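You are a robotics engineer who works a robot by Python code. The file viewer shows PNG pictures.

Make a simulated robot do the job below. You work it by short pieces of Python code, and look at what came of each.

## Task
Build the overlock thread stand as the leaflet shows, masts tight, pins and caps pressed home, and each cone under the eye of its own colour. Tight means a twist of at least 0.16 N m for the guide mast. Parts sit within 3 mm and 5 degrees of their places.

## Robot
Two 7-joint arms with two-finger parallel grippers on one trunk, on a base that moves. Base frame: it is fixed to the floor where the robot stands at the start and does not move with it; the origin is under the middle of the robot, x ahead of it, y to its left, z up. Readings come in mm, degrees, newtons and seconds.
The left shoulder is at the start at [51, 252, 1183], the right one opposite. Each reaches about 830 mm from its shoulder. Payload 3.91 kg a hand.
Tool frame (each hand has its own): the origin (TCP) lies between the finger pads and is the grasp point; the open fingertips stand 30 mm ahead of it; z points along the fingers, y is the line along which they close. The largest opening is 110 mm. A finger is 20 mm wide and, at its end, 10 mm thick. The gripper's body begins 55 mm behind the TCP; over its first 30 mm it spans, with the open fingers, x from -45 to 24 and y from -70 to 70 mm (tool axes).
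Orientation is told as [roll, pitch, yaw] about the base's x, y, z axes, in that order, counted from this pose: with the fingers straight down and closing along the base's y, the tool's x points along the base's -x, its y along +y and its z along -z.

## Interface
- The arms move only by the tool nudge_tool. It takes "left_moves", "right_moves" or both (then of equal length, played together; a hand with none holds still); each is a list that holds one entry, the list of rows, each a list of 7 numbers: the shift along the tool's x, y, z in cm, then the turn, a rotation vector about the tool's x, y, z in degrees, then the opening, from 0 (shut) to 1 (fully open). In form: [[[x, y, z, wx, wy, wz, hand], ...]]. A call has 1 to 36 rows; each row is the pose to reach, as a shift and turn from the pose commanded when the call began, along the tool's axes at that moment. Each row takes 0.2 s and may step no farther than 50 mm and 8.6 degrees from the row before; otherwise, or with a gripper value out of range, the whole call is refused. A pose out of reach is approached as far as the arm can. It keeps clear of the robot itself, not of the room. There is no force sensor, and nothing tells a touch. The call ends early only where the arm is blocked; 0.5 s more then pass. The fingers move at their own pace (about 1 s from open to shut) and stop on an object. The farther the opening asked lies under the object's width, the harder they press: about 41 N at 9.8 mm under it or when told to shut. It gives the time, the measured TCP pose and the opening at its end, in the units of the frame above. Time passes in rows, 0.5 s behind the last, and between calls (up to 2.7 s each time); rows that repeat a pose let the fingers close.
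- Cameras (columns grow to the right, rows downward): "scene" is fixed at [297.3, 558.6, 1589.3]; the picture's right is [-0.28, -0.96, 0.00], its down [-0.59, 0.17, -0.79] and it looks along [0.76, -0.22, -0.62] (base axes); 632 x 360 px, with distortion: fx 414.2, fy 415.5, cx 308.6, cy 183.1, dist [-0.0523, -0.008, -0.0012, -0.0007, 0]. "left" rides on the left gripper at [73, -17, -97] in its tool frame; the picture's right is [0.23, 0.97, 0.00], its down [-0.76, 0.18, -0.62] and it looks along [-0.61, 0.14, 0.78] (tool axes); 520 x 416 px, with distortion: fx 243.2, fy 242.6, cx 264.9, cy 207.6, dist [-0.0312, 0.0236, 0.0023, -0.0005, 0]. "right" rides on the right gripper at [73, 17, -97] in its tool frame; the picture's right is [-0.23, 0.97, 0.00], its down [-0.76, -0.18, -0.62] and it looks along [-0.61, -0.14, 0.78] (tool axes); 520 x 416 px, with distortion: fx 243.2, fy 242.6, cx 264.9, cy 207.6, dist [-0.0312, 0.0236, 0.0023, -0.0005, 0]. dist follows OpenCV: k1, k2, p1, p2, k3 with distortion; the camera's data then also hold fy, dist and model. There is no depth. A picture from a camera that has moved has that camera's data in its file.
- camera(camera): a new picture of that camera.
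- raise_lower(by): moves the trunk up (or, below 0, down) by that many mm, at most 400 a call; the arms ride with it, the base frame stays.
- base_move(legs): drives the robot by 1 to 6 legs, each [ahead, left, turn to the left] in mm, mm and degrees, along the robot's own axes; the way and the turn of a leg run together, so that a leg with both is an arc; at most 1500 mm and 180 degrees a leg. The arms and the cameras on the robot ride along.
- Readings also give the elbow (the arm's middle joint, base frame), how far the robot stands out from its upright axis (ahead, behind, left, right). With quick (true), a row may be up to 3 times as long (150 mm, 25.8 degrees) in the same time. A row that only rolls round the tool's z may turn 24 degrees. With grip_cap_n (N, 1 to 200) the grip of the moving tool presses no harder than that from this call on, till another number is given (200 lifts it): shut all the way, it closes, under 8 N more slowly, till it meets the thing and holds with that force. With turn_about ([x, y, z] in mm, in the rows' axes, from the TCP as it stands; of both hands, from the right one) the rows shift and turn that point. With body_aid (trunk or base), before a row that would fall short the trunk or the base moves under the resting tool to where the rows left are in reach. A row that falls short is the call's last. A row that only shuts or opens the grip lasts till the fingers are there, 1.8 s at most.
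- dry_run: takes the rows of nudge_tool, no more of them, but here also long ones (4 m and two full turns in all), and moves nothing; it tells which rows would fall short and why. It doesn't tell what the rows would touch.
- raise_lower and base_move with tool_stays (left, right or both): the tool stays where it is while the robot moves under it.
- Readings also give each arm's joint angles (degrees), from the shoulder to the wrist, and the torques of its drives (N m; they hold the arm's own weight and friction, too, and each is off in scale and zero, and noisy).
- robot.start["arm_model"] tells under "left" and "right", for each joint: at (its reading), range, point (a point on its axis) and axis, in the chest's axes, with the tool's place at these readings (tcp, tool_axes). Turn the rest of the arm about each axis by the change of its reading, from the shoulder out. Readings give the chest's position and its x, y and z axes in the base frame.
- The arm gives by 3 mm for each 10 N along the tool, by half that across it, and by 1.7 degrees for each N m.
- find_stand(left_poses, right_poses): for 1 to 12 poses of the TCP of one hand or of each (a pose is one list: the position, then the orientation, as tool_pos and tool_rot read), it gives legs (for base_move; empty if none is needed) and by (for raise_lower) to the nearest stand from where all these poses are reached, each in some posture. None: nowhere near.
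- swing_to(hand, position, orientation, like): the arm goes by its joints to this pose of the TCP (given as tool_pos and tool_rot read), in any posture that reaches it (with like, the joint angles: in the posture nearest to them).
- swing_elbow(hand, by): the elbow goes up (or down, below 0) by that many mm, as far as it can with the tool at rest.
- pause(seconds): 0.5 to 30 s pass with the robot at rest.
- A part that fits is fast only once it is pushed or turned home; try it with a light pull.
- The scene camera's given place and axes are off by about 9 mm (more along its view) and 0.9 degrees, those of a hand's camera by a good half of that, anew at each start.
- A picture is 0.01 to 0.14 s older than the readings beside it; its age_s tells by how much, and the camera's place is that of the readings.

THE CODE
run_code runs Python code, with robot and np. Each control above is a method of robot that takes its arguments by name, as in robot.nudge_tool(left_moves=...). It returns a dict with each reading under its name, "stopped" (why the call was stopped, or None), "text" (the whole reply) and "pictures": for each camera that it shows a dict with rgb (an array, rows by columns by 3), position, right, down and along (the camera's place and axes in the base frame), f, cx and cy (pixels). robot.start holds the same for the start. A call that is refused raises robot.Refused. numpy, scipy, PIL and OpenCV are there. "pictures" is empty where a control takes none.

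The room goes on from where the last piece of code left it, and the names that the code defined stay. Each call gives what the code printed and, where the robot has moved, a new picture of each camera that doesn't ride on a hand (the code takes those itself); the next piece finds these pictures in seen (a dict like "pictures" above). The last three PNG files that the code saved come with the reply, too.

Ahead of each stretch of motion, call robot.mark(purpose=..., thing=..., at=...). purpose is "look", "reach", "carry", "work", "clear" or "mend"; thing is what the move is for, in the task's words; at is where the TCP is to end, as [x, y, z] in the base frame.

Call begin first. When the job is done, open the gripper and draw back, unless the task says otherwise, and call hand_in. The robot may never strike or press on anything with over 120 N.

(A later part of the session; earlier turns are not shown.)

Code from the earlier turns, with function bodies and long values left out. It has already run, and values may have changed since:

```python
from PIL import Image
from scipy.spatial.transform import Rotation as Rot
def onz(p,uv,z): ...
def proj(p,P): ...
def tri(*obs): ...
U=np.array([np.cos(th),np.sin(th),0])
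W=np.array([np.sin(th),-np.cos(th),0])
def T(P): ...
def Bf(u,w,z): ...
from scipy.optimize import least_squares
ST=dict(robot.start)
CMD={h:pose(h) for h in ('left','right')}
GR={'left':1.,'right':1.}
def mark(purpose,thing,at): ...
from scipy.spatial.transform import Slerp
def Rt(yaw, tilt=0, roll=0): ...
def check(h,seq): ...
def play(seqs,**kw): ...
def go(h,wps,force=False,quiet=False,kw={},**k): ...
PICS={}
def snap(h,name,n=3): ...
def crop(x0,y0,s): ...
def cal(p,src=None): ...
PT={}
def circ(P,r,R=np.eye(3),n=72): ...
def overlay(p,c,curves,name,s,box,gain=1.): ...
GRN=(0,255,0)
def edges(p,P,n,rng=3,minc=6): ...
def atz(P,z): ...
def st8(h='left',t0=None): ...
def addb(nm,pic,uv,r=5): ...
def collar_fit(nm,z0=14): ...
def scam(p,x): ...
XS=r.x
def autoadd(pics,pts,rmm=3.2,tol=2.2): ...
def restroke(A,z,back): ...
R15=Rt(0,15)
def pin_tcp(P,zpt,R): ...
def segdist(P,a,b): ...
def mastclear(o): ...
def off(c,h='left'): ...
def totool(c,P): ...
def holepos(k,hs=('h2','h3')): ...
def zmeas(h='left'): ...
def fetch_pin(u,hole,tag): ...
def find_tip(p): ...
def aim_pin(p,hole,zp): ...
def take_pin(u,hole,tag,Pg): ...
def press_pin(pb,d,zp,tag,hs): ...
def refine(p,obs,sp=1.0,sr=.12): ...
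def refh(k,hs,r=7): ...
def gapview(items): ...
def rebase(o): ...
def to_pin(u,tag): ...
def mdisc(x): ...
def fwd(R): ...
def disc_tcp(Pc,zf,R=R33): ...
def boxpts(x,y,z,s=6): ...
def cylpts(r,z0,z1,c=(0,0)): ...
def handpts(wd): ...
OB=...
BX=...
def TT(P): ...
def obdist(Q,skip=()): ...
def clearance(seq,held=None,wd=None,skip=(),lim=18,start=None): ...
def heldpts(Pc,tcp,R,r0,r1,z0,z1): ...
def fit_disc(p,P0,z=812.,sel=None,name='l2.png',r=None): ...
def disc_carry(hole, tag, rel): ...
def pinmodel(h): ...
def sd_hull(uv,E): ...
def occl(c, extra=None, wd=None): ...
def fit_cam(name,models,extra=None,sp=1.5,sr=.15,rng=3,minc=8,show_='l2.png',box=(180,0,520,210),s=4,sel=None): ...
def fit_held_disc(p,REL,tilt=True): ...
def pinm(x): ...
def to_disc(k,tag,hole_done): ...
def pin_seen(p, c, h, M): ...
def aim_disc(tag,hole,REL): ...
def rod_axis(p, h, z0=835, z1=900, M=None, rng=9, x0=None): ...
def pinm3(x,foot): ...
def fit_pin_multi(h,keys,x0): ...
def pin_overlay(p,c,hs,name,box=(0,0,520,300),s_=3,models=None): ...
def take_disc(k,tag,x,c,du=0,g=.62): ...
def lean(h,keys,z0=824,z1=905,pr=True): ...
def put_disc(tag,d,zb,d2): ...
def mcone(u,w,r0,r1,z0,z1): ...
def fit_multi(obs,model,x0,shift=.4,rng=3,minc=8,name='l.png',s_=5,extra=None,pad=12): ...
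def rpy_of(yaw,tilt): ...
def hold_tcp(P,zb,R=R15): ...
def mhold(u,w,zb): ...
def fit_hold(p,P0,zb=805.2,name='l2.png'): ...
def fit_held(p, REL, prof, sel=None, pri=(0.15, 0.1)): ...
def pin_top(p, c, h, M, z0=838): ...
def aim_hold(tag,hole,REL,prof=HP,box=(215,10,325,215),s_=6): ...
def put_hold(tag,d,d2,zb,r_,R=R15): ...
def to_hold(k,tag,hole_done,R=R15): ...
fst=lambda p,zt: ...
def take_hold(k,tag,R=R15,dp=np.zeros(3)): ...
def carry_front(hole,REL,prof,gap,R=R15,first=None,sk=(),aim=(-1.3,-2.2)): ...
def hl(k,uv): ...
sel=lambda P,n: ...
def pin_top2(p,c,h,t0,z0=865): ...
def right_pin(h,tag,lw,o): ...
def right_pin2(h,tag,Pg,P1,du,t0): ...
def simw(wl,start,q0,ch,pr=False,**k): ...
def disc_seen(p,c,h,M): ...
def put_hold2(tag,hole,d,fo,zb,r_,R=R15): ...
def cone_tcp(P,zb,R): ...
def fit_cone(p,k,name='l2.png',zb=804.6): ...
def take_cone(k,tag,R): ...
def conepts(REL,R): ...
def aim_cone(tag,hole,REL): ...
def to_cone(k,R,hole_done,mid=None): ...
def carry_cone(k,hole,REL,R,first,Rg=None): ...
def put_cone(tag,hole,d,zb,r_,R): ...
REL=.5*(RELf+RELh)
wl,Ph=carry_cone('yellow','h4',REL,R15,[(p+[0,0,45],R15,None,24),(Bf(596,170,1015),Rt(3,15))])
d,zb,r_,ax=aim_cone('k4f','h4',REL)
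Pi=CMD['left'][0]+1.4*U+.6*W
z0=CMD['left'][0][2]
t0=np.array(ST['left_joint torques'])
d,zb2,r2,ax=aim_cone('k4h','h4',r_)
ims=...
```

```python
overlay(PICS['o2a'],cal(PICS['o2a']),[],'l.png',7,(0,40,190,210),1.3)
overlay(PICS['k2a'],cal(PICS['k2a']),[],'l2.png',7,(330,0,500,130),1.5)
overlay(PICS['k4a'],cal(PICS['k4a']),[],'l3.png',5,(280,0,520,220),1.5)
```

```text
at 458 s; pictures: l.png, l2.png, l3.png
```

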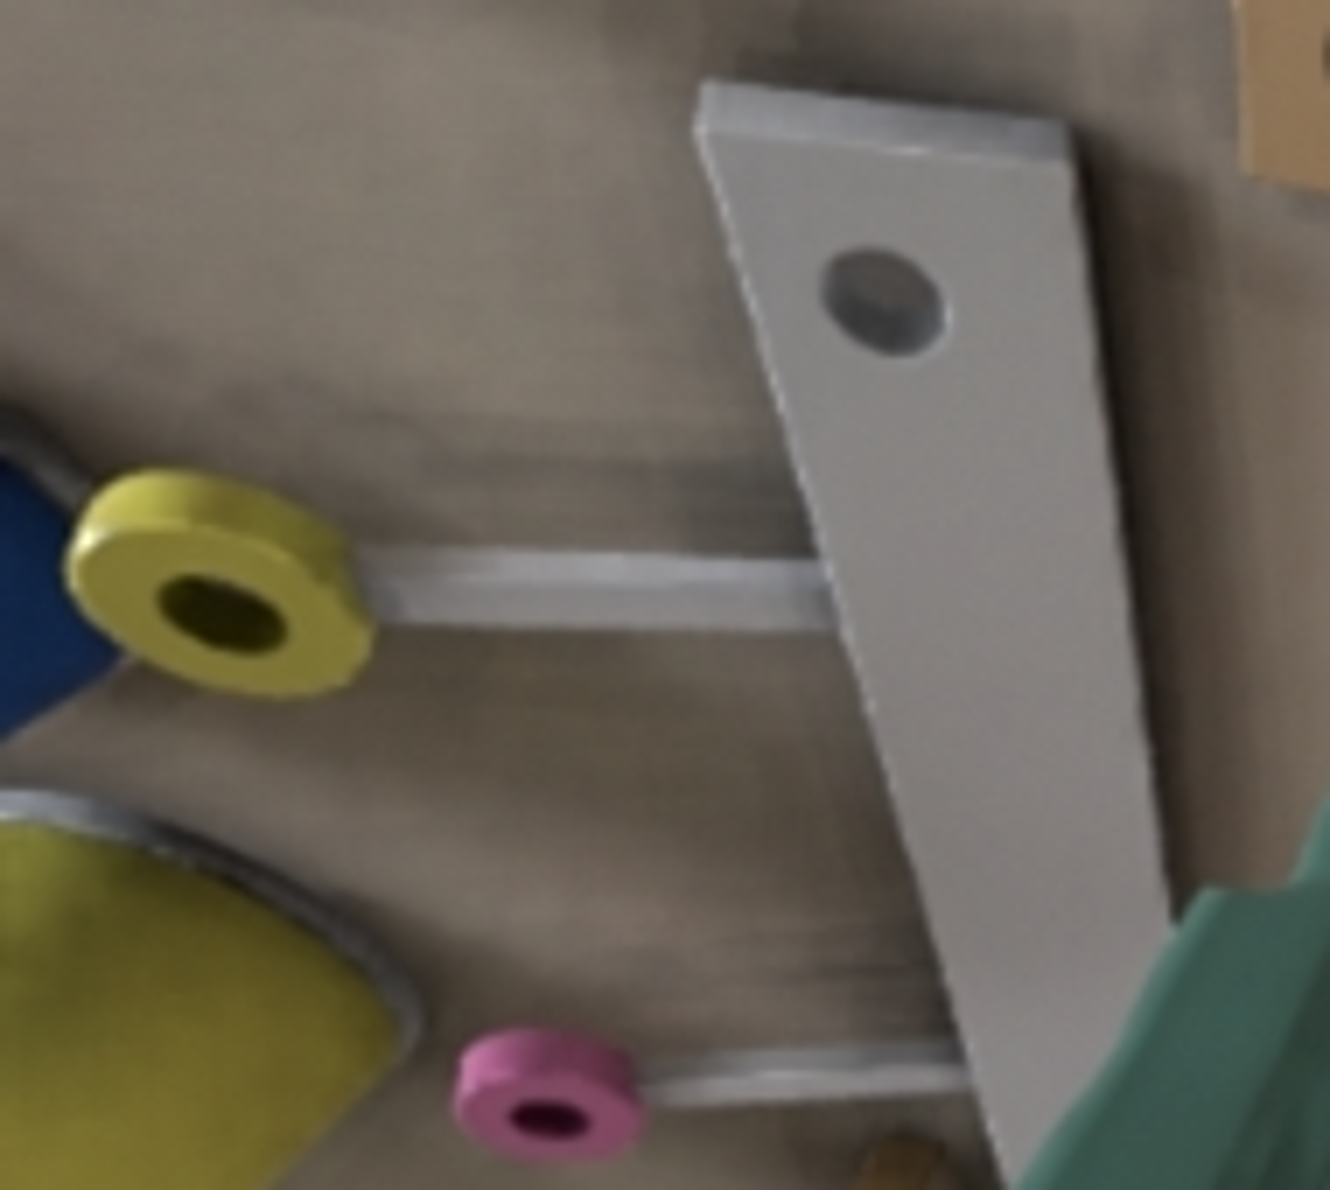

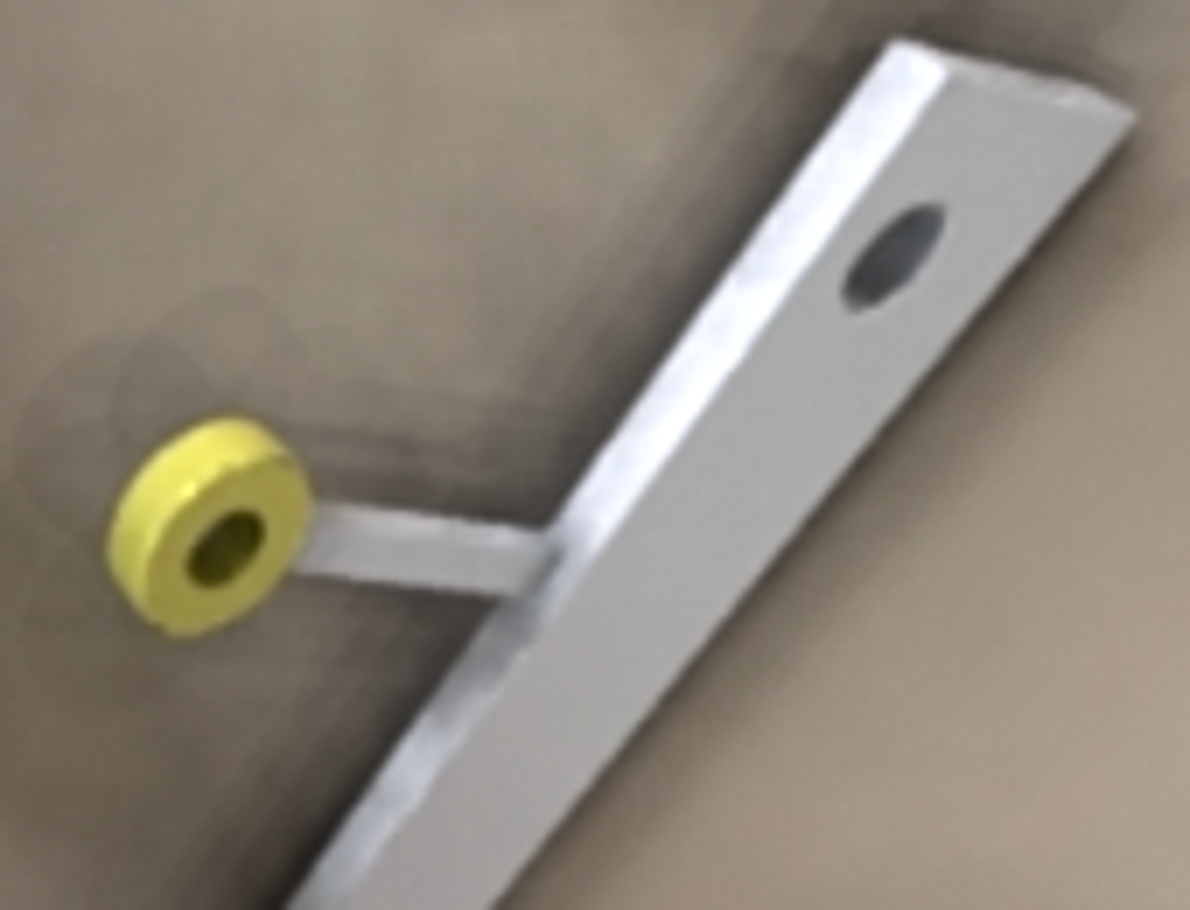

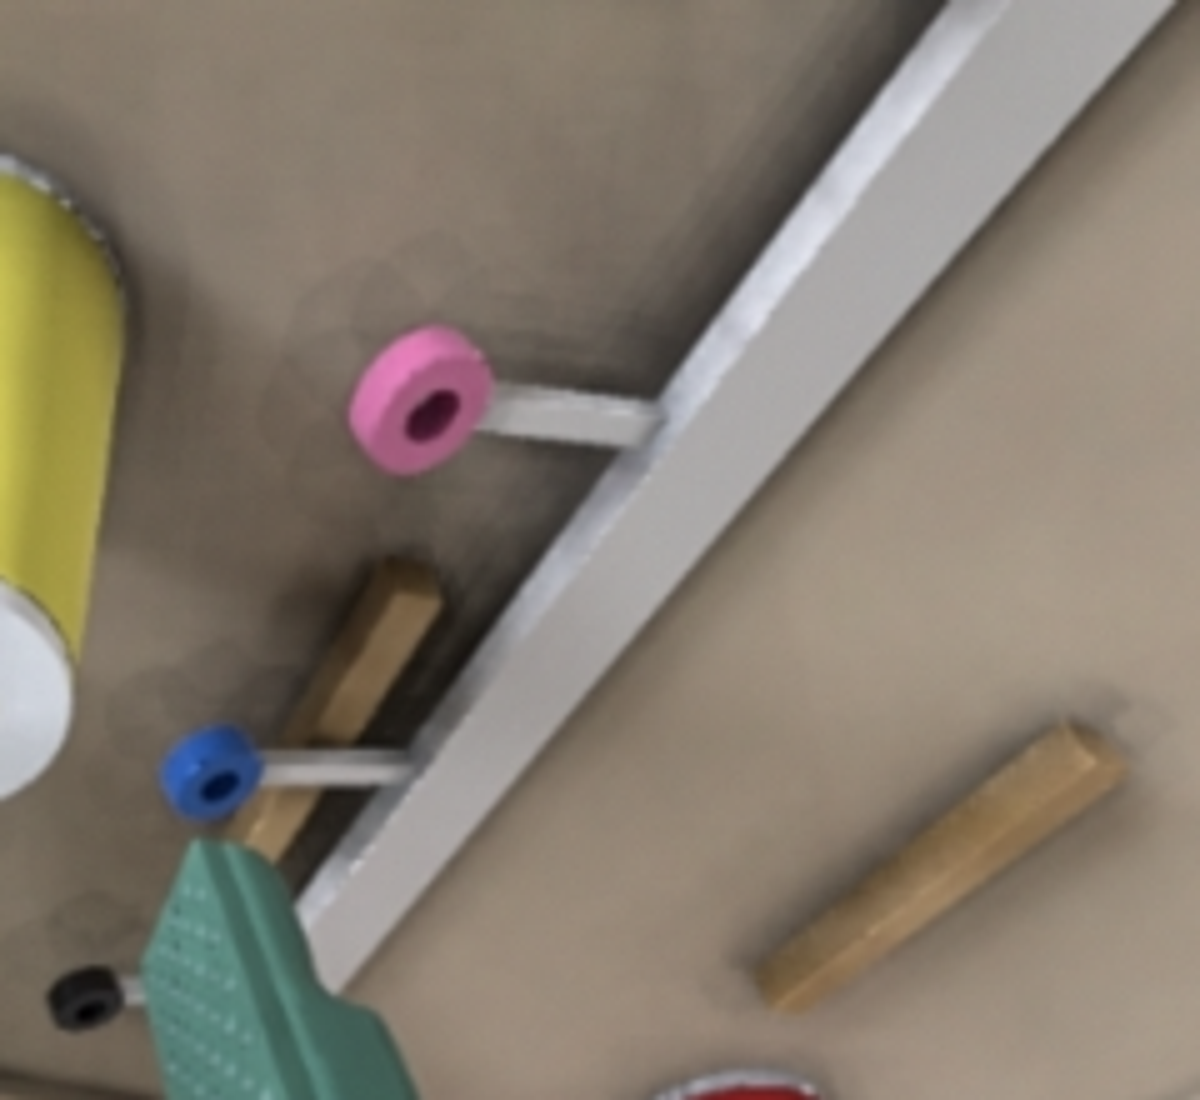

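```python
def barpts(g):
    L,e,a,b,t,Ye,Ze,x0=g
    D={'hF':(-L/2,0,0),'hB':(L/2,0,0),'FeT':(-L/2-e,a,0),'FoT':(-L/2-e,-b,0),'FeB':(-L/2-e,a,-t),'FoB':(-L/2-e,-b,-t),'BeT':(L/2+e,a,0),'BoT':(L/2+e,-b,0),'BoB':(L/2+e,-b,-t),'BeB':(L/2+e,a,-t)}
    for n,x in zip(['yel','pnk','blu','blk'],[-120,-40,40,120]): D[n]=(x+x0,Ye,Ze)
    return {k:np.array(v,float) for k,v in D.items()}
BO=[]
def addo(k,cr,D):
    for n,q in D.items(): BO.append((k,n,np.array(cr(*q))))
addo('o2a',crop(0,40,7),dict(FeT=(697,128),FoT=(1072,160),FeB=(706,80),FoB=(1064,120),hF=(885,302),yel=(222,614),pnk=(549,1119)))
addo('k2a',crop(330,0,7),dict(FeT=(950,72),FeB=(895,37),FoT=(1137,113),hF=(893,256),yel=(226,548)))
addo('k4a',crop(280,0,5),dict(pnk=(432,414),blu=(220,787),blk=(92,1011)))
addo('k3a',crop(0,0,10),dict(hB=(342,304),BeT=(172,399),BoT=(650,573)))
addo('d4a',crop(0,120,10),dict(hB=(438,577),BeT=(405,637),BoT=(683,605),BoB=(692,550)))
addo('d2b',crop(0,0,2.5),dict(blk=(195,397)))
addo('k2a',crop(0,0,2),dict(pnk=(641,310),blu=(590,403),hB=(610,475)))
ks=sorted({o[0] for o in BO}); CS={k:cal(PICS[k]) for k in ks}
B0=np.stack([W,-U,[0,0,1.]],1); print(np.linalg.det(B0))
if np.linalg.det(B0)<0: print('mirror')
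def barpose(x): return Bf(*x[:3]),Rot.from_rotvec(x[3:6],degrees=True).as_matrix()@B0
def f(x):
    C,R=barpose(x); D=barpts(x[6:14]); sh=dict(zip(ks,x[14:].reshape(-1,3)))
    return np.r_[np.concatenate([proj(CS[k],C+R@D[n]+sh[k])[0]-uv for k,n,uv in BO])/.4,x[14:]/.7]
r=least_squares(f,np.r_[730.5,269,817,0,0,0,312,16,15,15,8,62,0,0,np.zeros(3*len(ks))],loss='soft_l1')
BG=r.x[6:14]; BC,BR=barpose(r.x); print('centre',T(BC),'dims',BG.round(2)); print('X',[round(BR[:,0]@v,4) for v in (U,W,[0,0,1])],'Y',[round(BR[:,1]@v,4) for v in (U,W,[0,0,1])]); print(np.round(r.fun[:2*len(BO)]*.4,1), r.x[14:].round(1))
for n,v in barpts(BG).items(): print(n,T(BC+BR@v))
```

```text
-0.9999999999999999
mirror
centre [731.3 269.8 818. ] dims [312.5  13.8  10.6  17.    7.7  61.8  -0.9  -0.4]
X [np.float64(-0.0177), np.float64(0.9998), np.float64(-0.0002)] Y [np.float64(-0.9382), np.float64(-0.0165), np.float64(0.3457)]
[ 0.1 -0.3 -0.2  0.4 -0.2  0.1  0.5  0.  -0.1 -0.   0.1 -0.   0.1  0.1  0.1 -0.2 -0.1  0.4 -0.  -0.1 -0.  -0.   0.2 -0.   0.1  0.1 -0.1 -0.2 -0.4  0.1  0.1
 -0.1  0.1  0.2 -0.1 -0.2 -0.  -0.   0.1  0.   0.7  0.2 -0.3 -0.2 -0.1  0.  -0.2  0.1  0.1 -0.2  0.2  0.4] [ 0.7  0.  -0.4 -0.6  0.1  0.2 -0.3 -0.4 -0.1  0.  -0.3  0.4  0.6  0.5 -0.1 -0.2  0.2 -0. ]
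hF [734.1 113.6 818. ]
hB [728.5 426.  817.9]
FeT [724.3  99.6 821.7]
FoT [750.3 100.1 812.1]
FeB [721.7  99.6 814.5]
FoB [747.6 100.  804.9]
BeT [718.3 439.6 821.6]
BoT [744.3 440.1 812. ]
BoB [741.6 440.1 804.9]
BeB [715.7 439.6 814.4]
yel [675.2 148.4 838.5]
pnk [673.7 228.4 838.4]
blu [672.3 308.4 838.4]
blk [670.9 388.4 838.4]
at 458 s; pictures: none, as the robot has not moved
```

```python
def boxedges(C,R,lo,hi):
    V=np.array([[x,y,z] for x in (lo[0],hi[0]) for y in (lo[1],hi[1]) for z in (lo[2],hi[2])]); out=[]
    for i in range(8):
        for j in range(i):
            if (V[i]!=V[j]).sum()==1: out.append(C+np.linspace(V[i],V[j],max(4,int(np.linalg.norm(V[i]-V[j])*1.2)))@R.T)
    return np.concatenate(out)
def barmodel(C,R):
    L,e,a,b,t,Ye,Ze,x0=BG
    m=[boxedges(C,R,(-L/2-e,-b,-t),(L/2+e,a,0))]+[circ(C+R@[s*L/2,0,0],4.9,R) for s in (1,-1)]
    for x in (-120,-40,40,120): m+=[circ(C+R@[x+x0,Ye,Ze],11,R),circ(C+R@[x+x0,Ye,Ze],4.5,R)]
    return m
c1=cal(PICS['d1a']);c2=cal(PICS['k4a']);c3=cal(PICS['o2a'])
overlay(PICS['d1a'],c1,[(q,GRN) for q in barmodel(BC,BR)],'l.png',7,(40,60,220,210),1.4)
overlay(PICS['k4a'],c2,[(q,GRN) for q in barmodel(BC,BR)],'l2.png',9,(300,60,430,190),1.6)
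```

```text
Traceback (most recent call last):
  File "code200", line 14, in <module>
    overlay(PICS['d1a'],c1,[(q,GRN) for q in barmodel(BC,BR)],'l.png',7,(40,60,220,210),1.4)
    ~~~~~~~^^^^^^^^^^^^^^^^^^^^^^^^^^^^^^^^^^^^^^^^^^^^^^^^^^^^^^^^^^^^^^^^^^^^^^^^^^^^^^^^^
  File "code52", line 25, in overlay
    for q in uv[::2]: cv2.circle(im,(int(round(q[0]*16)),int(round(q[1]*16))),16,col,-1,cv2.LINE_AA,4)
                      ~~~~~~~~~~^^^^^^^^^^^^^^^^^^^^^^^^^^^^^^^^^^^^^^^^^^^^^^^^^^^^^^^^^^^^^^^^^^^^^^
cv2.error: OpenCV(4.12.0) :-1: error: (-5:Bad argument) in function 'circle'
> Overload resolution failed:
>  - Can't parse 'center'. Sequence item with index 0 has a wrong type
>  - Can't parse 'center'. Sequence item with index 0 has a wrong type
at 458 s; pictures: none, as the robot has not moved
```

```python
def vis(c,X):
    v=X-c['position']; z=v@c['along']; k=z>.45*np.linalg.norm(v,axis=1); return X[k] if k.any() else np.zeros((0,3))
def ovl(k,ms,name,s,box,gain=1.4,col=None,c=None):
    p=PICS[k]; c=c or (cal(p) if p['h']!='scene' else scam(p,XS)); cur=[(vis(c,q),col or GRN) for q in ms]
    return overlay(p,c,[x for x in cur if len(x[0])],name,s,box,gain)
ovl('d1a',barmodel(BC,BR),'l.png',7,(40,60,220,210)); ovl('k4a',barmodel(BC,BR),'l2.png',9,(300,60,430,190),1.6);
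```

```text
at 458 s; pictures: l.png, l2.png
```

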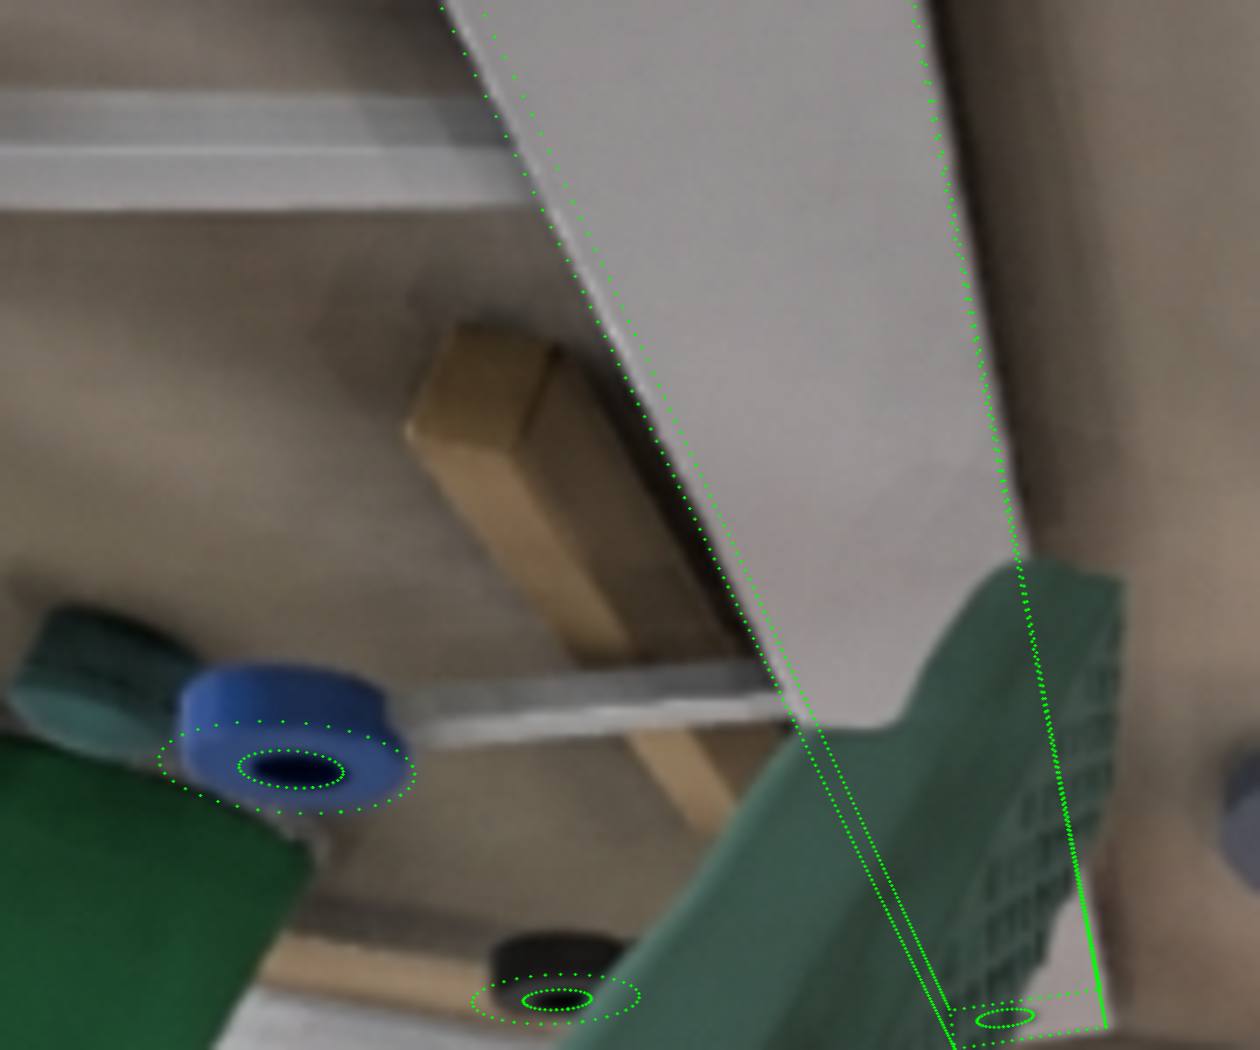

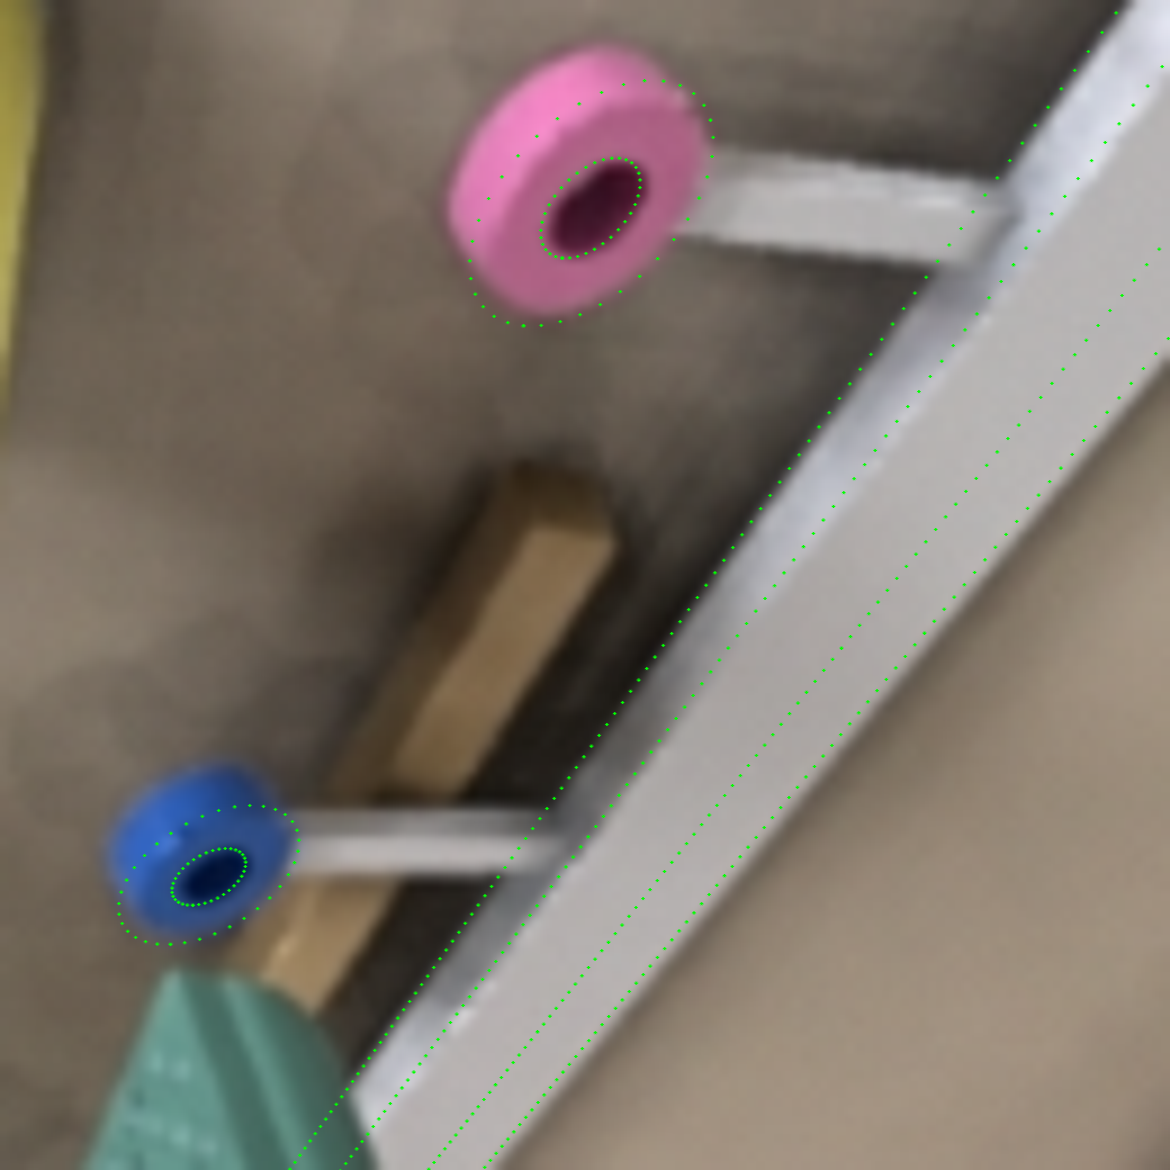

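```python
for a,b in [((408,432),(538,525)),((512,452),(615,545))]:
    X,e=tri((c1,crop(40,60,7)(*a)),(c2,crop(300,60,9)(*b))); print(T(X),e)
print(T(onz(c1,crop(40,60,7)(705,835),819)))
def tool_for_bar(C,R,rel_deg,depth):
    # fingers along -Z of the bar, leaned rel_deg toward the eye side; camera toward the yellow end
    X,Y,Z=R.T; a=np.radians(rel_deg); up=Z*np.cos(a)+Y*np.sin(a); z=-up; x=-X; y=np.cross(z,x)
    L,e,aa,b,t,*_=BG; M=C+Y*(aa-b)/2
    return M+z*(depth-30),np.stack([x,y,z],1)
for rel,dep in [(6,5.5),(8,6.5),(10,7.5)]:
    Pg,Rg=tool_for_bar(BC,BR,rel,dep); H=handpts(33)['fing']@Rg.T+Pg; Ht=TT(H)
    print(rel,dep,T(Pg),'lowest',Ht[:,2].min().round(1),'eye-side finger u',Ht[(Ht[:,2]<825),0].min().round(1))
print(np.round(Rg,2), np.round(Rt(0,0),2))
```

```text
[695.  268.3 818.5] [0.0, 0.0]
[704.1 268.2 818.4] [0.2, 0.2]
[695.9 357.7 819. ]
6 5.5 [740.3 270.  840.6] lowest 805.0 eye-side finger u 707.1
8 6.5 [739.3 269.9 839.8] lowest 804.9 eye-side finger u 706.9
10 7.5 [738.3 269.9 839. ] lowest 804.8 eye-side finger u 706.7
[[-0.3  0.9 -0.2]
 [ 0.9  0.3 -0.1]
 [ 0.  -0.2 -1. ]] [[-0.3  0.9  0. ]
 [ 0.9  0.3  0. ]
 [ 0.   0.  -1. ]]
at 458 s; pictures: none, as the robot has not moved
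```

```python
BX.pop('bar',None); BX['rest0']=(695,704.2,268,358,803,818.5); BX['rest']=(858,872,275,380,803,818)
for i in range(4): OB.pop('eye%d'%i,None)
OB['Ch4']=(*T(PT['h4'])[:2],28,17.3,825,932)
Pg,Rg=tool_for_bar(BC-11*BR[:,0],BR,8,6.5)
def barsolid(C,R):
    L,e,a,b,t,Ye,Ze,x0=BG; X=[boxpts((-L/2-e,L/2+e),(-b,a),(-t,0),7)]
    for x in (-120,-40,40,120): X+=[boxpts((x-3,x+3),(a,Ye-9),(-6.5,-1.5),7),cylpts(10,-7,-1,(x,Ye))[::7]]
    return C+np.concatenate(X)@R.T
HB=(barsolid(BC,BR)-Pg)@Rg; BCt=Rg.T@(BC-Pg); BRt=Rg.T@BR
BRf=np.stack([-U,-W,[0,0,1.]],1); BCf=Bf(324.8,127.85,1016.1)
Rf=BRf@np.linalg.inv(BRt); Pf=BCf-Rf@BCt; print(T(Pf),np.linalg.det(Rf))
p,R=CMD['left']; up,wp,_=T(p)
sl=Slerp([0,1],Rot.from_matrix([R15,Rg])); S=lambda f:sl(f).as_matrix()
wl=[(p+[0,0,26],R15,.54,24),(Bf(up,wp-3,978),R15,.54,38),(Bf(494,53,995),Rt(1,14),.5,32),(Bf(555,88,993),S(.1),.45,32),(Bf(650,175,965),S(.55),.4),(Pg-Rg[:,2]*75-8*W,Rg,.36),(Pg-Rg[:,2]*38,Rg,.36,25)]
g=GR['left']; GR['left']=.54; seq,o=simw(wl,CMD['left'],ST['left_joint angles'],None,blend=.55); GR['left']=g
clearance(seq+[(Pg,Rg,.33)],start=(p,R,.54)); print(o[-1][0])
sl2=Slerp([0,1],Rot.from_matrix([Rg,Rf])); S2=lambda f:sl2(f).as_matrix()
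wl2=[(Pg+[0,0,40],Rg,0,20),(Bf(715,245,965),S2(.12)),(Bf(670,222,1040),S2(.35)),(Bf(590,185,1088),S2(.62)),(Bf(470,142,1098),S2(.9)),(Pf+[0,0,56]+30*U,Rf),(Pf+[0,0,42],Rf,0,20),(Pf,Rf)]
seq2,o2=simw(wl2,(Pg,Rg),o[-1][0],None,blend=.6,pr=True); clearance(seq2[:-2],held=HB,wd=28,start=(Pg,Rg,0),lim=30); print(check('left',seq+seq2))
```

```text
[ 335.8  127.8 1039.4] 0.9999999999999994
e 0.0 mast 136 elbow u 943 qmin [ 104.   36. -102.   91.   65.  -92.   29.] qmax [116.  82. -96. 142.  99. -65. 119.]
near: {'fing-rest0': (1.2, 15), 'fing-Ch4': (6.3, 2), 'fing-Ch3': (13.9, 0)}
[ 103.8   76.9 -101.1   91.1   99.   -64.7   29.2]
0 [739.5 258.9 849.5] e 0.0 elb [ 919.8   12.5 1155.5] wr [ 779.7  259.7 1035.2] [ 101.1   74.6 -102.4   89.6   98.6  -60.7   29.5]
1 [738.8 258.6 870. ] e 0.0 elb [ 923.8    8.1 1161.1] wr [ 778.9  259.3 1055.7] [ 103.1   75.8 -101.5   91.3   98.4  -63.6   30.2]
2 [733.7 255.7 898.2] e 0.0 elb [ 927.9    3.6 1168. ] wr [ 772.4  256.7 1084.2] [ 106.    77.1 -100.1   94.3   97.7  -67.8   30.5]
3 [723.4 249.8 934.7] e 0.0 elb [ 930.8    0.3 1175.7] wr [ 759.5  251.1 1121.2] [109.7  78.  -98.1  98.1  97.1 -73.4  29.8]
4 [710.6 242.8 969.3] e 0.0 elb [ 930.7    0.5 1182.7] wr [ 743.3  244.2 1156.5] [113.2  78.  -96.2 101.5  96.9 -78.7  28.3]
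5 [695.1 234.8 998.1] e 0.0 elb [ 927.7    4.3 1188.8] wr [ 723.6  235.7 1185.9] [116.1  77.2 -94.5 104.5  96.9 -83.3  25.8]
6 [ 678.3  226.3 1024.4] e 0.0 elb [ 922.6   10.6 1195.4] wr [ 702.5  226.2 1212.9] [118.7  75.7 -93.  107.1  97.3 -87.3  23. ]
7 [ 658.1  216.6 1045.7] e 0.0 elb [ 914.7   19.5 1202. ] wr [ 678.1  214.9 1234.6] [120.9  73.6 -91.8 109.7  97.7 -90.3  20.6]
8 [ 634.2  205.4 1061.5] e 0.0 elb [ 903.7   30.8 1208.8] wr [ 650.2  201.7 1250.7] [122.5  70.7 -90.9 112.2  98.1 -92.4  18.7]
9 [ 609.2  194.  1075.9] e 0.0 elb [ 890.    43.4 1216.5] wr [ 621.6  187.7 1265.4] [124.   67.3 -90.  114.3  98.6 -94.1  16.9]
10 [ 580.9  182.2 1086.7] e 0.0 elb [ 871.8   58.  1224.7] wr [ 590.   172.8 1276.3] [125.1  63.1 -89.3 115.9  99.  -95.2  15.4]
11 [ 547.   169.6 1091.5] e 0.0 elb [ 846.8   75.1 1232.6] wr [ 553.1  156.8 1281. ] [125.6  57.8 -89.  117.1  98.9 -95.4  14.4]
12 [ 511.4  156.9 1094.5] e 0.0 elb [ 816.7   91.5 1240.3] wr [ 515.1  140.4 1283.7] [126.   51.8 -88.8 117.4  98.6 -95.4  13.3]
13 [ 475.   145.4 1096.8] e 0.0 elb [ 782.6  105.6 1247.7] wr [ 477.   125.2 1285.7] [126.2  45.3 -88.7 116.5  98.1 -95.3  12. ]
14 [ 436.3  137.6 1097. ] e 0.0 elb [ 744.1  116.8 1253.4] wr [ 437.2  114.8 1285.7] [126.2  38.4 -88.8 113.7  97.4 -95.   11.4]
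15 [ 396.9  132.1 1095.9] e 0.0 elb [ 704.3  123.5 1257.2] wr [ 397.3  107.3 1284.2] [126.   31.4 -89.1 109.6  96.7 -94.6  10.6]
16 [ 364.8  128.6 1092.3] e 0.0 elb [ 671.7  125.8 1258. ] wr [ 364.9  102.4 1280.4] [125.5  25.8 -89.5 105.5  95.8 -94.2   9.8]
17 [ 345.5  127.8 1082.5] e 0.0 elb [ 652.6  126.7 1254. ] wr [ 345.5  101.4 1270.6] [124.6  22.6 -90.3 102.9  94.6 -93.3   9.8]
18 [ 337.   127.8 1057.5] e 0.0 elb [ 644.3  128.7 1241.6] wr [ 337.   101.4 1245.7] [122.4  21.3 -91.9 102.4  92.2 -91.3  10.5]
19 [ 335.8  127.8 1039.4] e 0.0 elb [ 643.   130.1 1232.3] wr [ 335.8  101.4 1227.5] [120.8  21.2 -93.1 102.7  90.4 -89.8  11. ]
e 0.0 mast 204 elbow u 931 qmin [ 101.   21. -102.   90.   90.  -95.   10.] qmax [126.  78. -89. 117.  99. -61.  30.]
near: {'held-rest0': (4.6, 0), 'fing-rest0': (5.3, 0), 'held-leaflet': (10.6, 9), 'held-blk1': (17.0, 0), 'held-blk0': (22.8, 0), 'held-tipL': (25.6, 17), 'held-tipR': (25.6, 17)}
every row is in reach
at 458 s; pictures: scene
```

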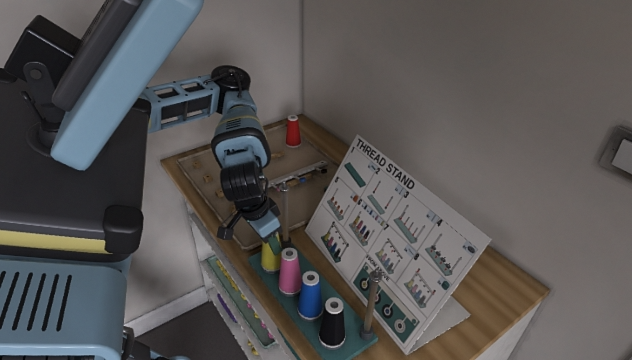

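```python
Pg,Rg=tool_for_bar(BC-13*BR[:,0],BR,8,6.5)
wl=[(p+[0,0,26],R15,.54,24),(Bf(up,wp-3,978),R15,.54,38),(Bf(494,53,995),Rt(1,14),.5,32),(Bf(555,88,993),S(.1),.45,32),(Bf(650,175,965),S(.55),.4),(Pg-Rg[:,2]*75-8*W,Rg,.36),(Pg-Rg[:,2]*38,Rg,.36,25)]
p,R=CMD['left']; mark('clear','yellow cone',p+[0,0,75]); play({'left':[(p,R,.54)]})
mark('reach','guide bar',Pg); go('left',wl,blend=.55,quiet=True); st8()
p=snap('left','b1',5); ovl('b1',barmodel(BC,BR),'l.png',3,(0,0,520,300),1.3);
```

```text
T [745.  259.8 875.3] err [-2.6  2.7 -1.7] rot [0.1 0.  0.2] fk [-2.5  2.7 -1.3] w 39.2 tau [12.06, 4.03, 8.14, 0.73, 0.2, 0.04, 0.1] F  q7 29.6
at 462 s; pictures: scene, l.png
```

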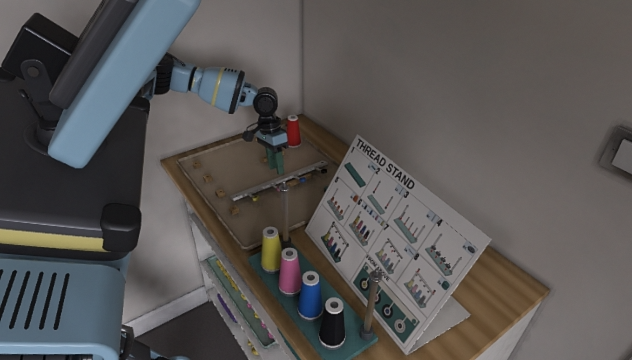

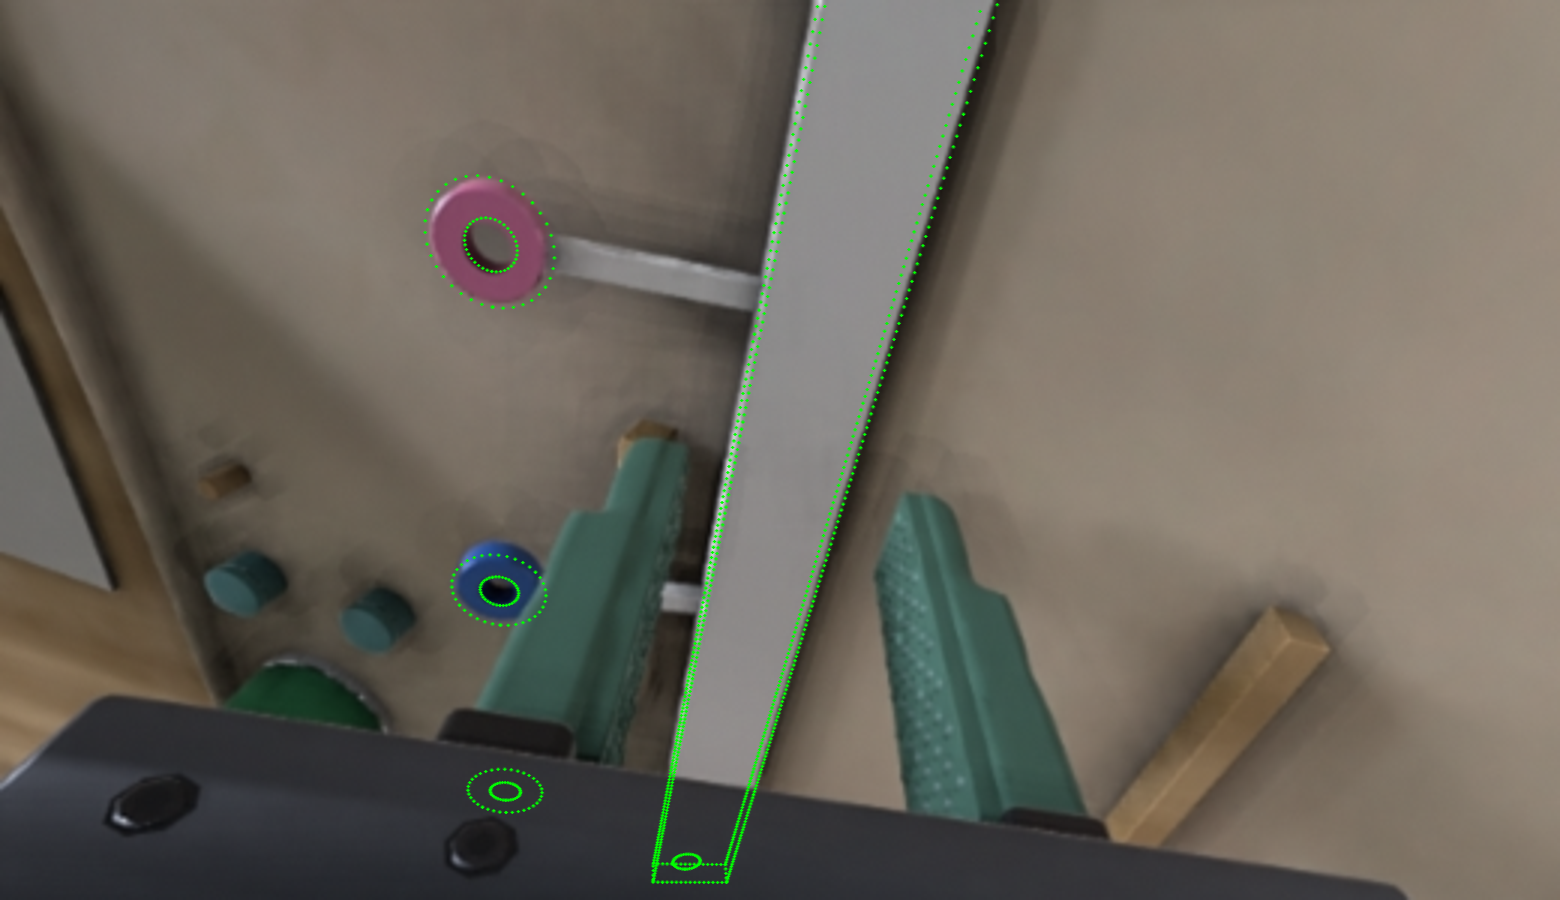

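```python
p=snap('left','b1',3); c=cal(p); o=off(c); print(T(o)-T([0,0,0])); o=o-.6*U
mark('reach','guide bar',Pg); t0=np.array(ST['left_joint torques'])
go('left',[(Pg+o-Rg[:,2]*14,Rg,.34,13),(Pg+o,Rg,.335,7)],blend=.3,quiet=True); st8(t0=t0); print(T(Pg))
p=snap('left','b2',5); ovl('b2',barmodel(BC,BR),'l.png',3,(0,0,520,300),1.3);
```

```text
[ 2.9 -2.6  1.7]
T [741.6 255.1 840.7] err [-0.2  0.8 -0.8] rot [0.2 0.  0.3] fk [-2.   2.6 -0.7] w 37.3 tau [13.08, 4.08, 7.81, 0.72, 0.17, 0.04, 0.05] F [0.3 0.1 1.1] q7 29.3
[739.5 256.9 839.8]
at 463 s; pictures: scene, l.png
```

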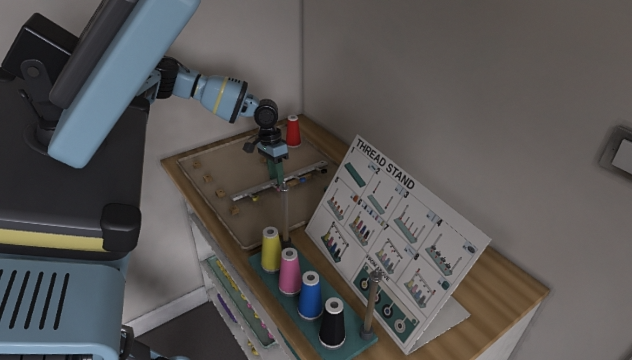

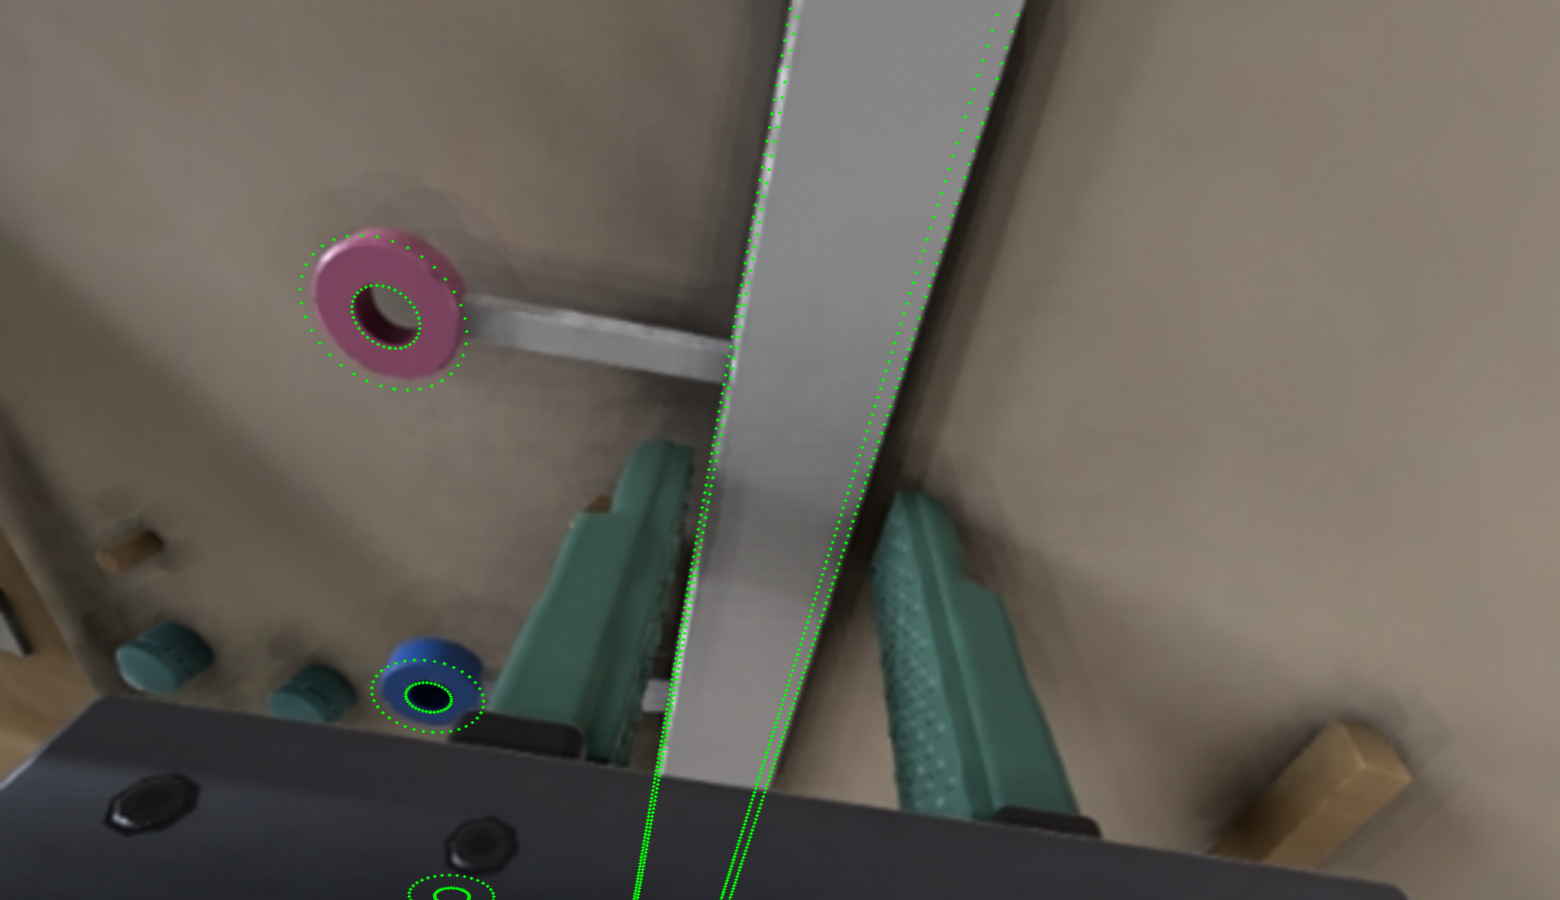

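```python
Q=CMD['left'][0]-1.2*U+1.0*W-[0,0,1.0]
play({'left':[(Q,Rg,.335),(Q,Rg,.335),(Q,Rg,0.1)]},grip_cap_n=200); st8(t0=t0)
p=snap('left','b3',5)
def fit_bar(k,Ct,Rt_,name='l.png',pri=(.1,.3)):
    # pose of the bar in the tool frame from its edges and eyes
    p=PICS[k]; c=cal(p); M=occl(c); L,e,a,b,t,Ye,Ze,x0=BG; C0=c['tp']+c['tR']@Ct; R0=c['tR']@Rt_; x=np.zeros(6)
    def fr(x): return C0+R0@x[:3], Rot.from_rotvec(R0@x[3:],degrees=True).as_matrix()@R0
    xs=np.arange(-150,150,1.5); th=np.linspace(0,2*np.pi,40,endpoint=False)
    cv=[np.stack([xs,0*xs+a,0*xs],1),np.stack([xs,0*xs-b,0*xs],1)]; cv[0]=cv[0][np.abs((xs%80)-40)>8]
    cv+=[np.stack([xe+x0+4.3*np.cos(th),Ye+4.3*np.sin(th),0*th+Ze],1) for xe in (-40,40)]
    for it in range(3):
        C,R=fr(x); O=[]
        for j,q in enumerate(cv):
            X=C+q@R.T; v=X-c['position']; kk=v@c['along']>.5*np.linalg.norm(v,axis=1); uv=proj(c,X)
            tg=np.gradient(uv,axis=0) if j<2 else np.roll(uv,-1,0)-np.roll(uv,1,0); n=np.stack([tg[:,1],-tg[:,0]],1); n/=np.linalg.norm(n,axis=1)[:,None]
            kk&=(uv[:,0]>6)&(uv[:,0]<513)&(uv[:,1]>6)&(uv[:,1]<409); kk[kk]&=~M[uv[kk,1].astype(int),uv[kk,0].astype(int)]
            if not kk.any(): continue
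            E,ok=edges(p,uv[kk],n[kk],4 if it==0 else 2,7); O.append((q[kk][ok],E[ok],n[kk][ok],1. if j>=2 else .6))
        def f(x):
            C,R=fr(x); r=np.concatenate([((proj(c,C+q@R.T)-E)*n).sum(1)*wt for q,E,n,wt in O if len(q)]); return np.r_[np.sign(r)*.4*np.sqrt(np.log1p((r/.4)**2)),x[:3]*pri[0],x[3:]*pri[1]]
        r=least_squares(f,x); x=r.x
    C,R=fr(x); print('bar fit',x.round(2),'res',np.median(np.abs(r.fun[:-6])).round(2),[len(o[0]) for o in O])
    if name: ovl(k,barmodel(C,R),name,3,(0,0,520,300),1.3)
    return c['tR'].T@(C-c['tp']),c['tR'].T@R
c=cal(PICS['b2']); Ct2,Rt2=fit_bar('b2',c['tR'].T@(BC-c['tp']),c['tR'].T@BR,None); print(Ct2,Rt2.round(3))
c=cal(p); Ct,Rt3=fit_bar('b3',c['tR'].T@(BC-c['tp']),c['tR'].T@BR); print(Ct); print(np.array2string(Rt3,precision=4))
```

```text
T [739.6 256.6 839.9] err [-1.   1.3 -0.6] rot [ 0.1 -0.1  0.3] fk [-3.1  2.8  0.5] w 27.3 tau [12.48, 3.58, 7.74, 0.48, 0.29, 0.05, 0.1] F [-0.4 -0.1  0. ] q7 29.6
bar fit [0.5 1.  3.1 4.7 0.6 0. ] res 0.07 [72, 98, 40, 16]
[-14.8  -5.3  21.1] [[-1.   0.   0. ]
 [-0.  -1.   0.1]
 [-0.  -0.1 -1. ]]
bar fit [-0.  -0.6 -0.5  0.3 -0.1  0.2] res 0.1 [21, 81, 40, 40]
[-13.   -2.7  23.5]
[[-1.      0.0018 -0.0016]
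 [-0.002  -0.9907  0.1359]
 [ 0.0013 -0.1359 -0.9907]]
at 464 s; pictures: scene, l.png
```

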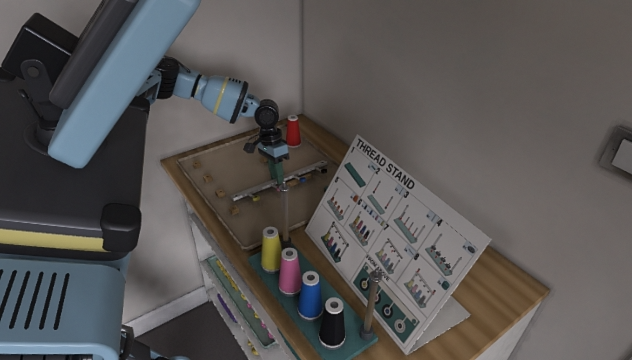

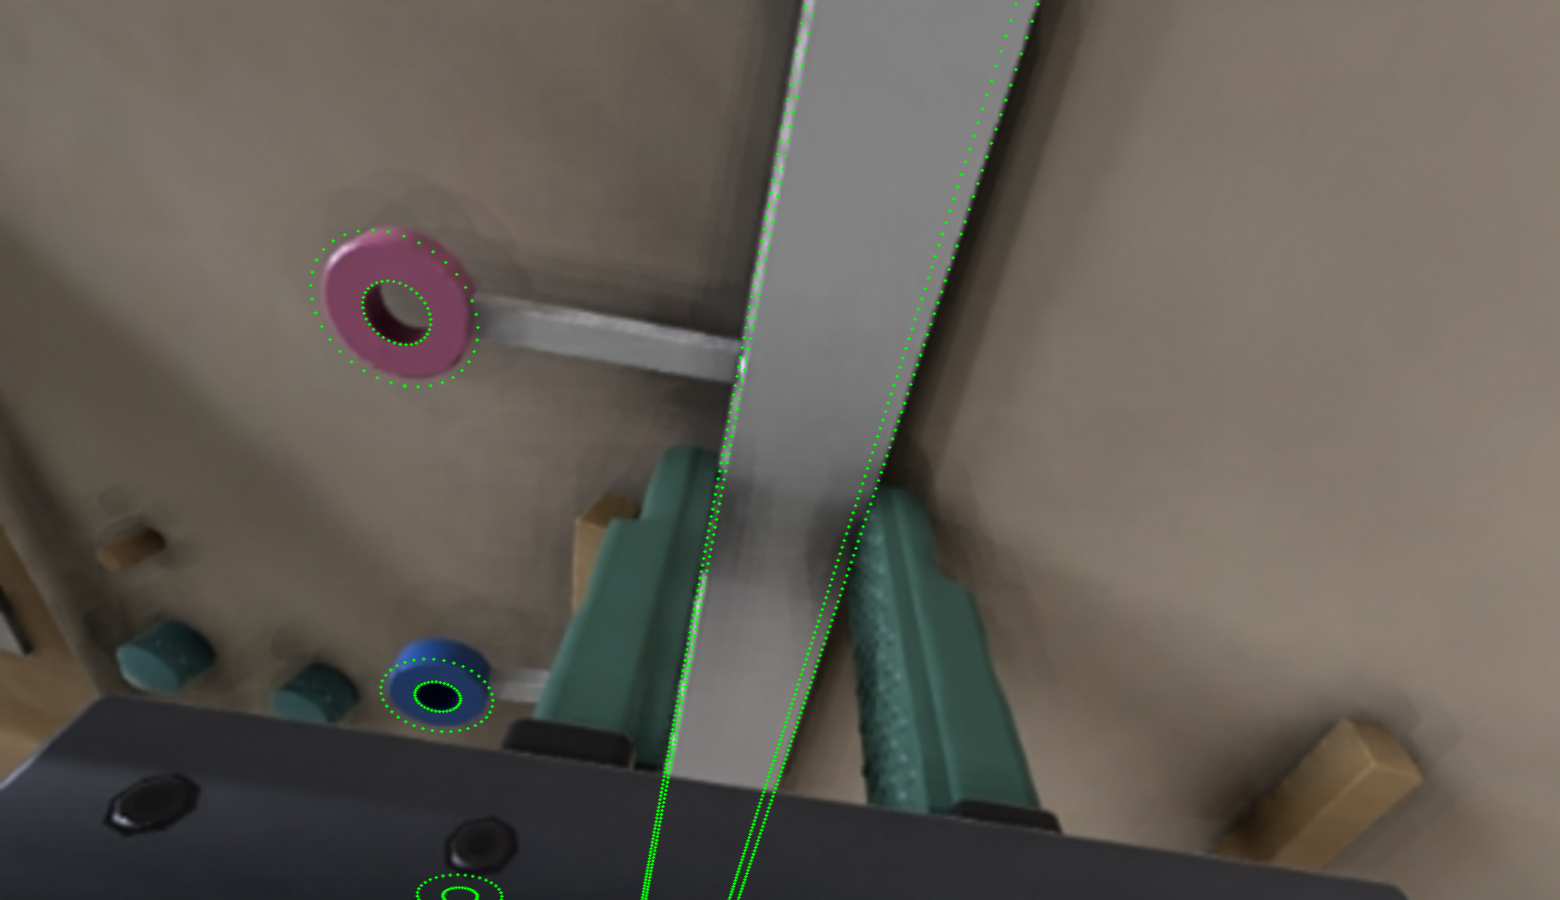

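```python
Rf=BRf@np.linalg.inv(Rt3); Pf=BCf-Rf@Ct
mark('carry','guide bar',Pf)
go('left',[(CMD['left'][0]+[0,0,45],Rg,None,16)],quiet=True); st8(t0=t0)
p=snap('left','b4',5); Ct4,Rt4=fit_bar('b4',Ct,Rt3); print(Ct4)
s=snap('scene','sb4',4); c=cal(p); ovl('sb4',barmodel(c['tp']+c['tR']@Ct4,c['tR']@Rt4),'s.png',9,(215,130,345,215),1.4);
```

```text
T [740.  256.5 883.4] err [-0.5  1.2 -2.1] rot [ 0.1 -0.1  0.3] fk [-1.6  2.  -0.7] w 27.3 tau [12.38, 3.02, 8.49, 0.38, 0.34, 0.05, 0.09] F [-0.8 -0.1  0.5] q7 31.3
bar fit [ 0.1  0.  -0.1  0.   0.   0. ] res 0.11 [28, 68, 39, 40]
[-13.   -2.7  23.6]
at 465 s; pictures: scene, l.png, s.png
```

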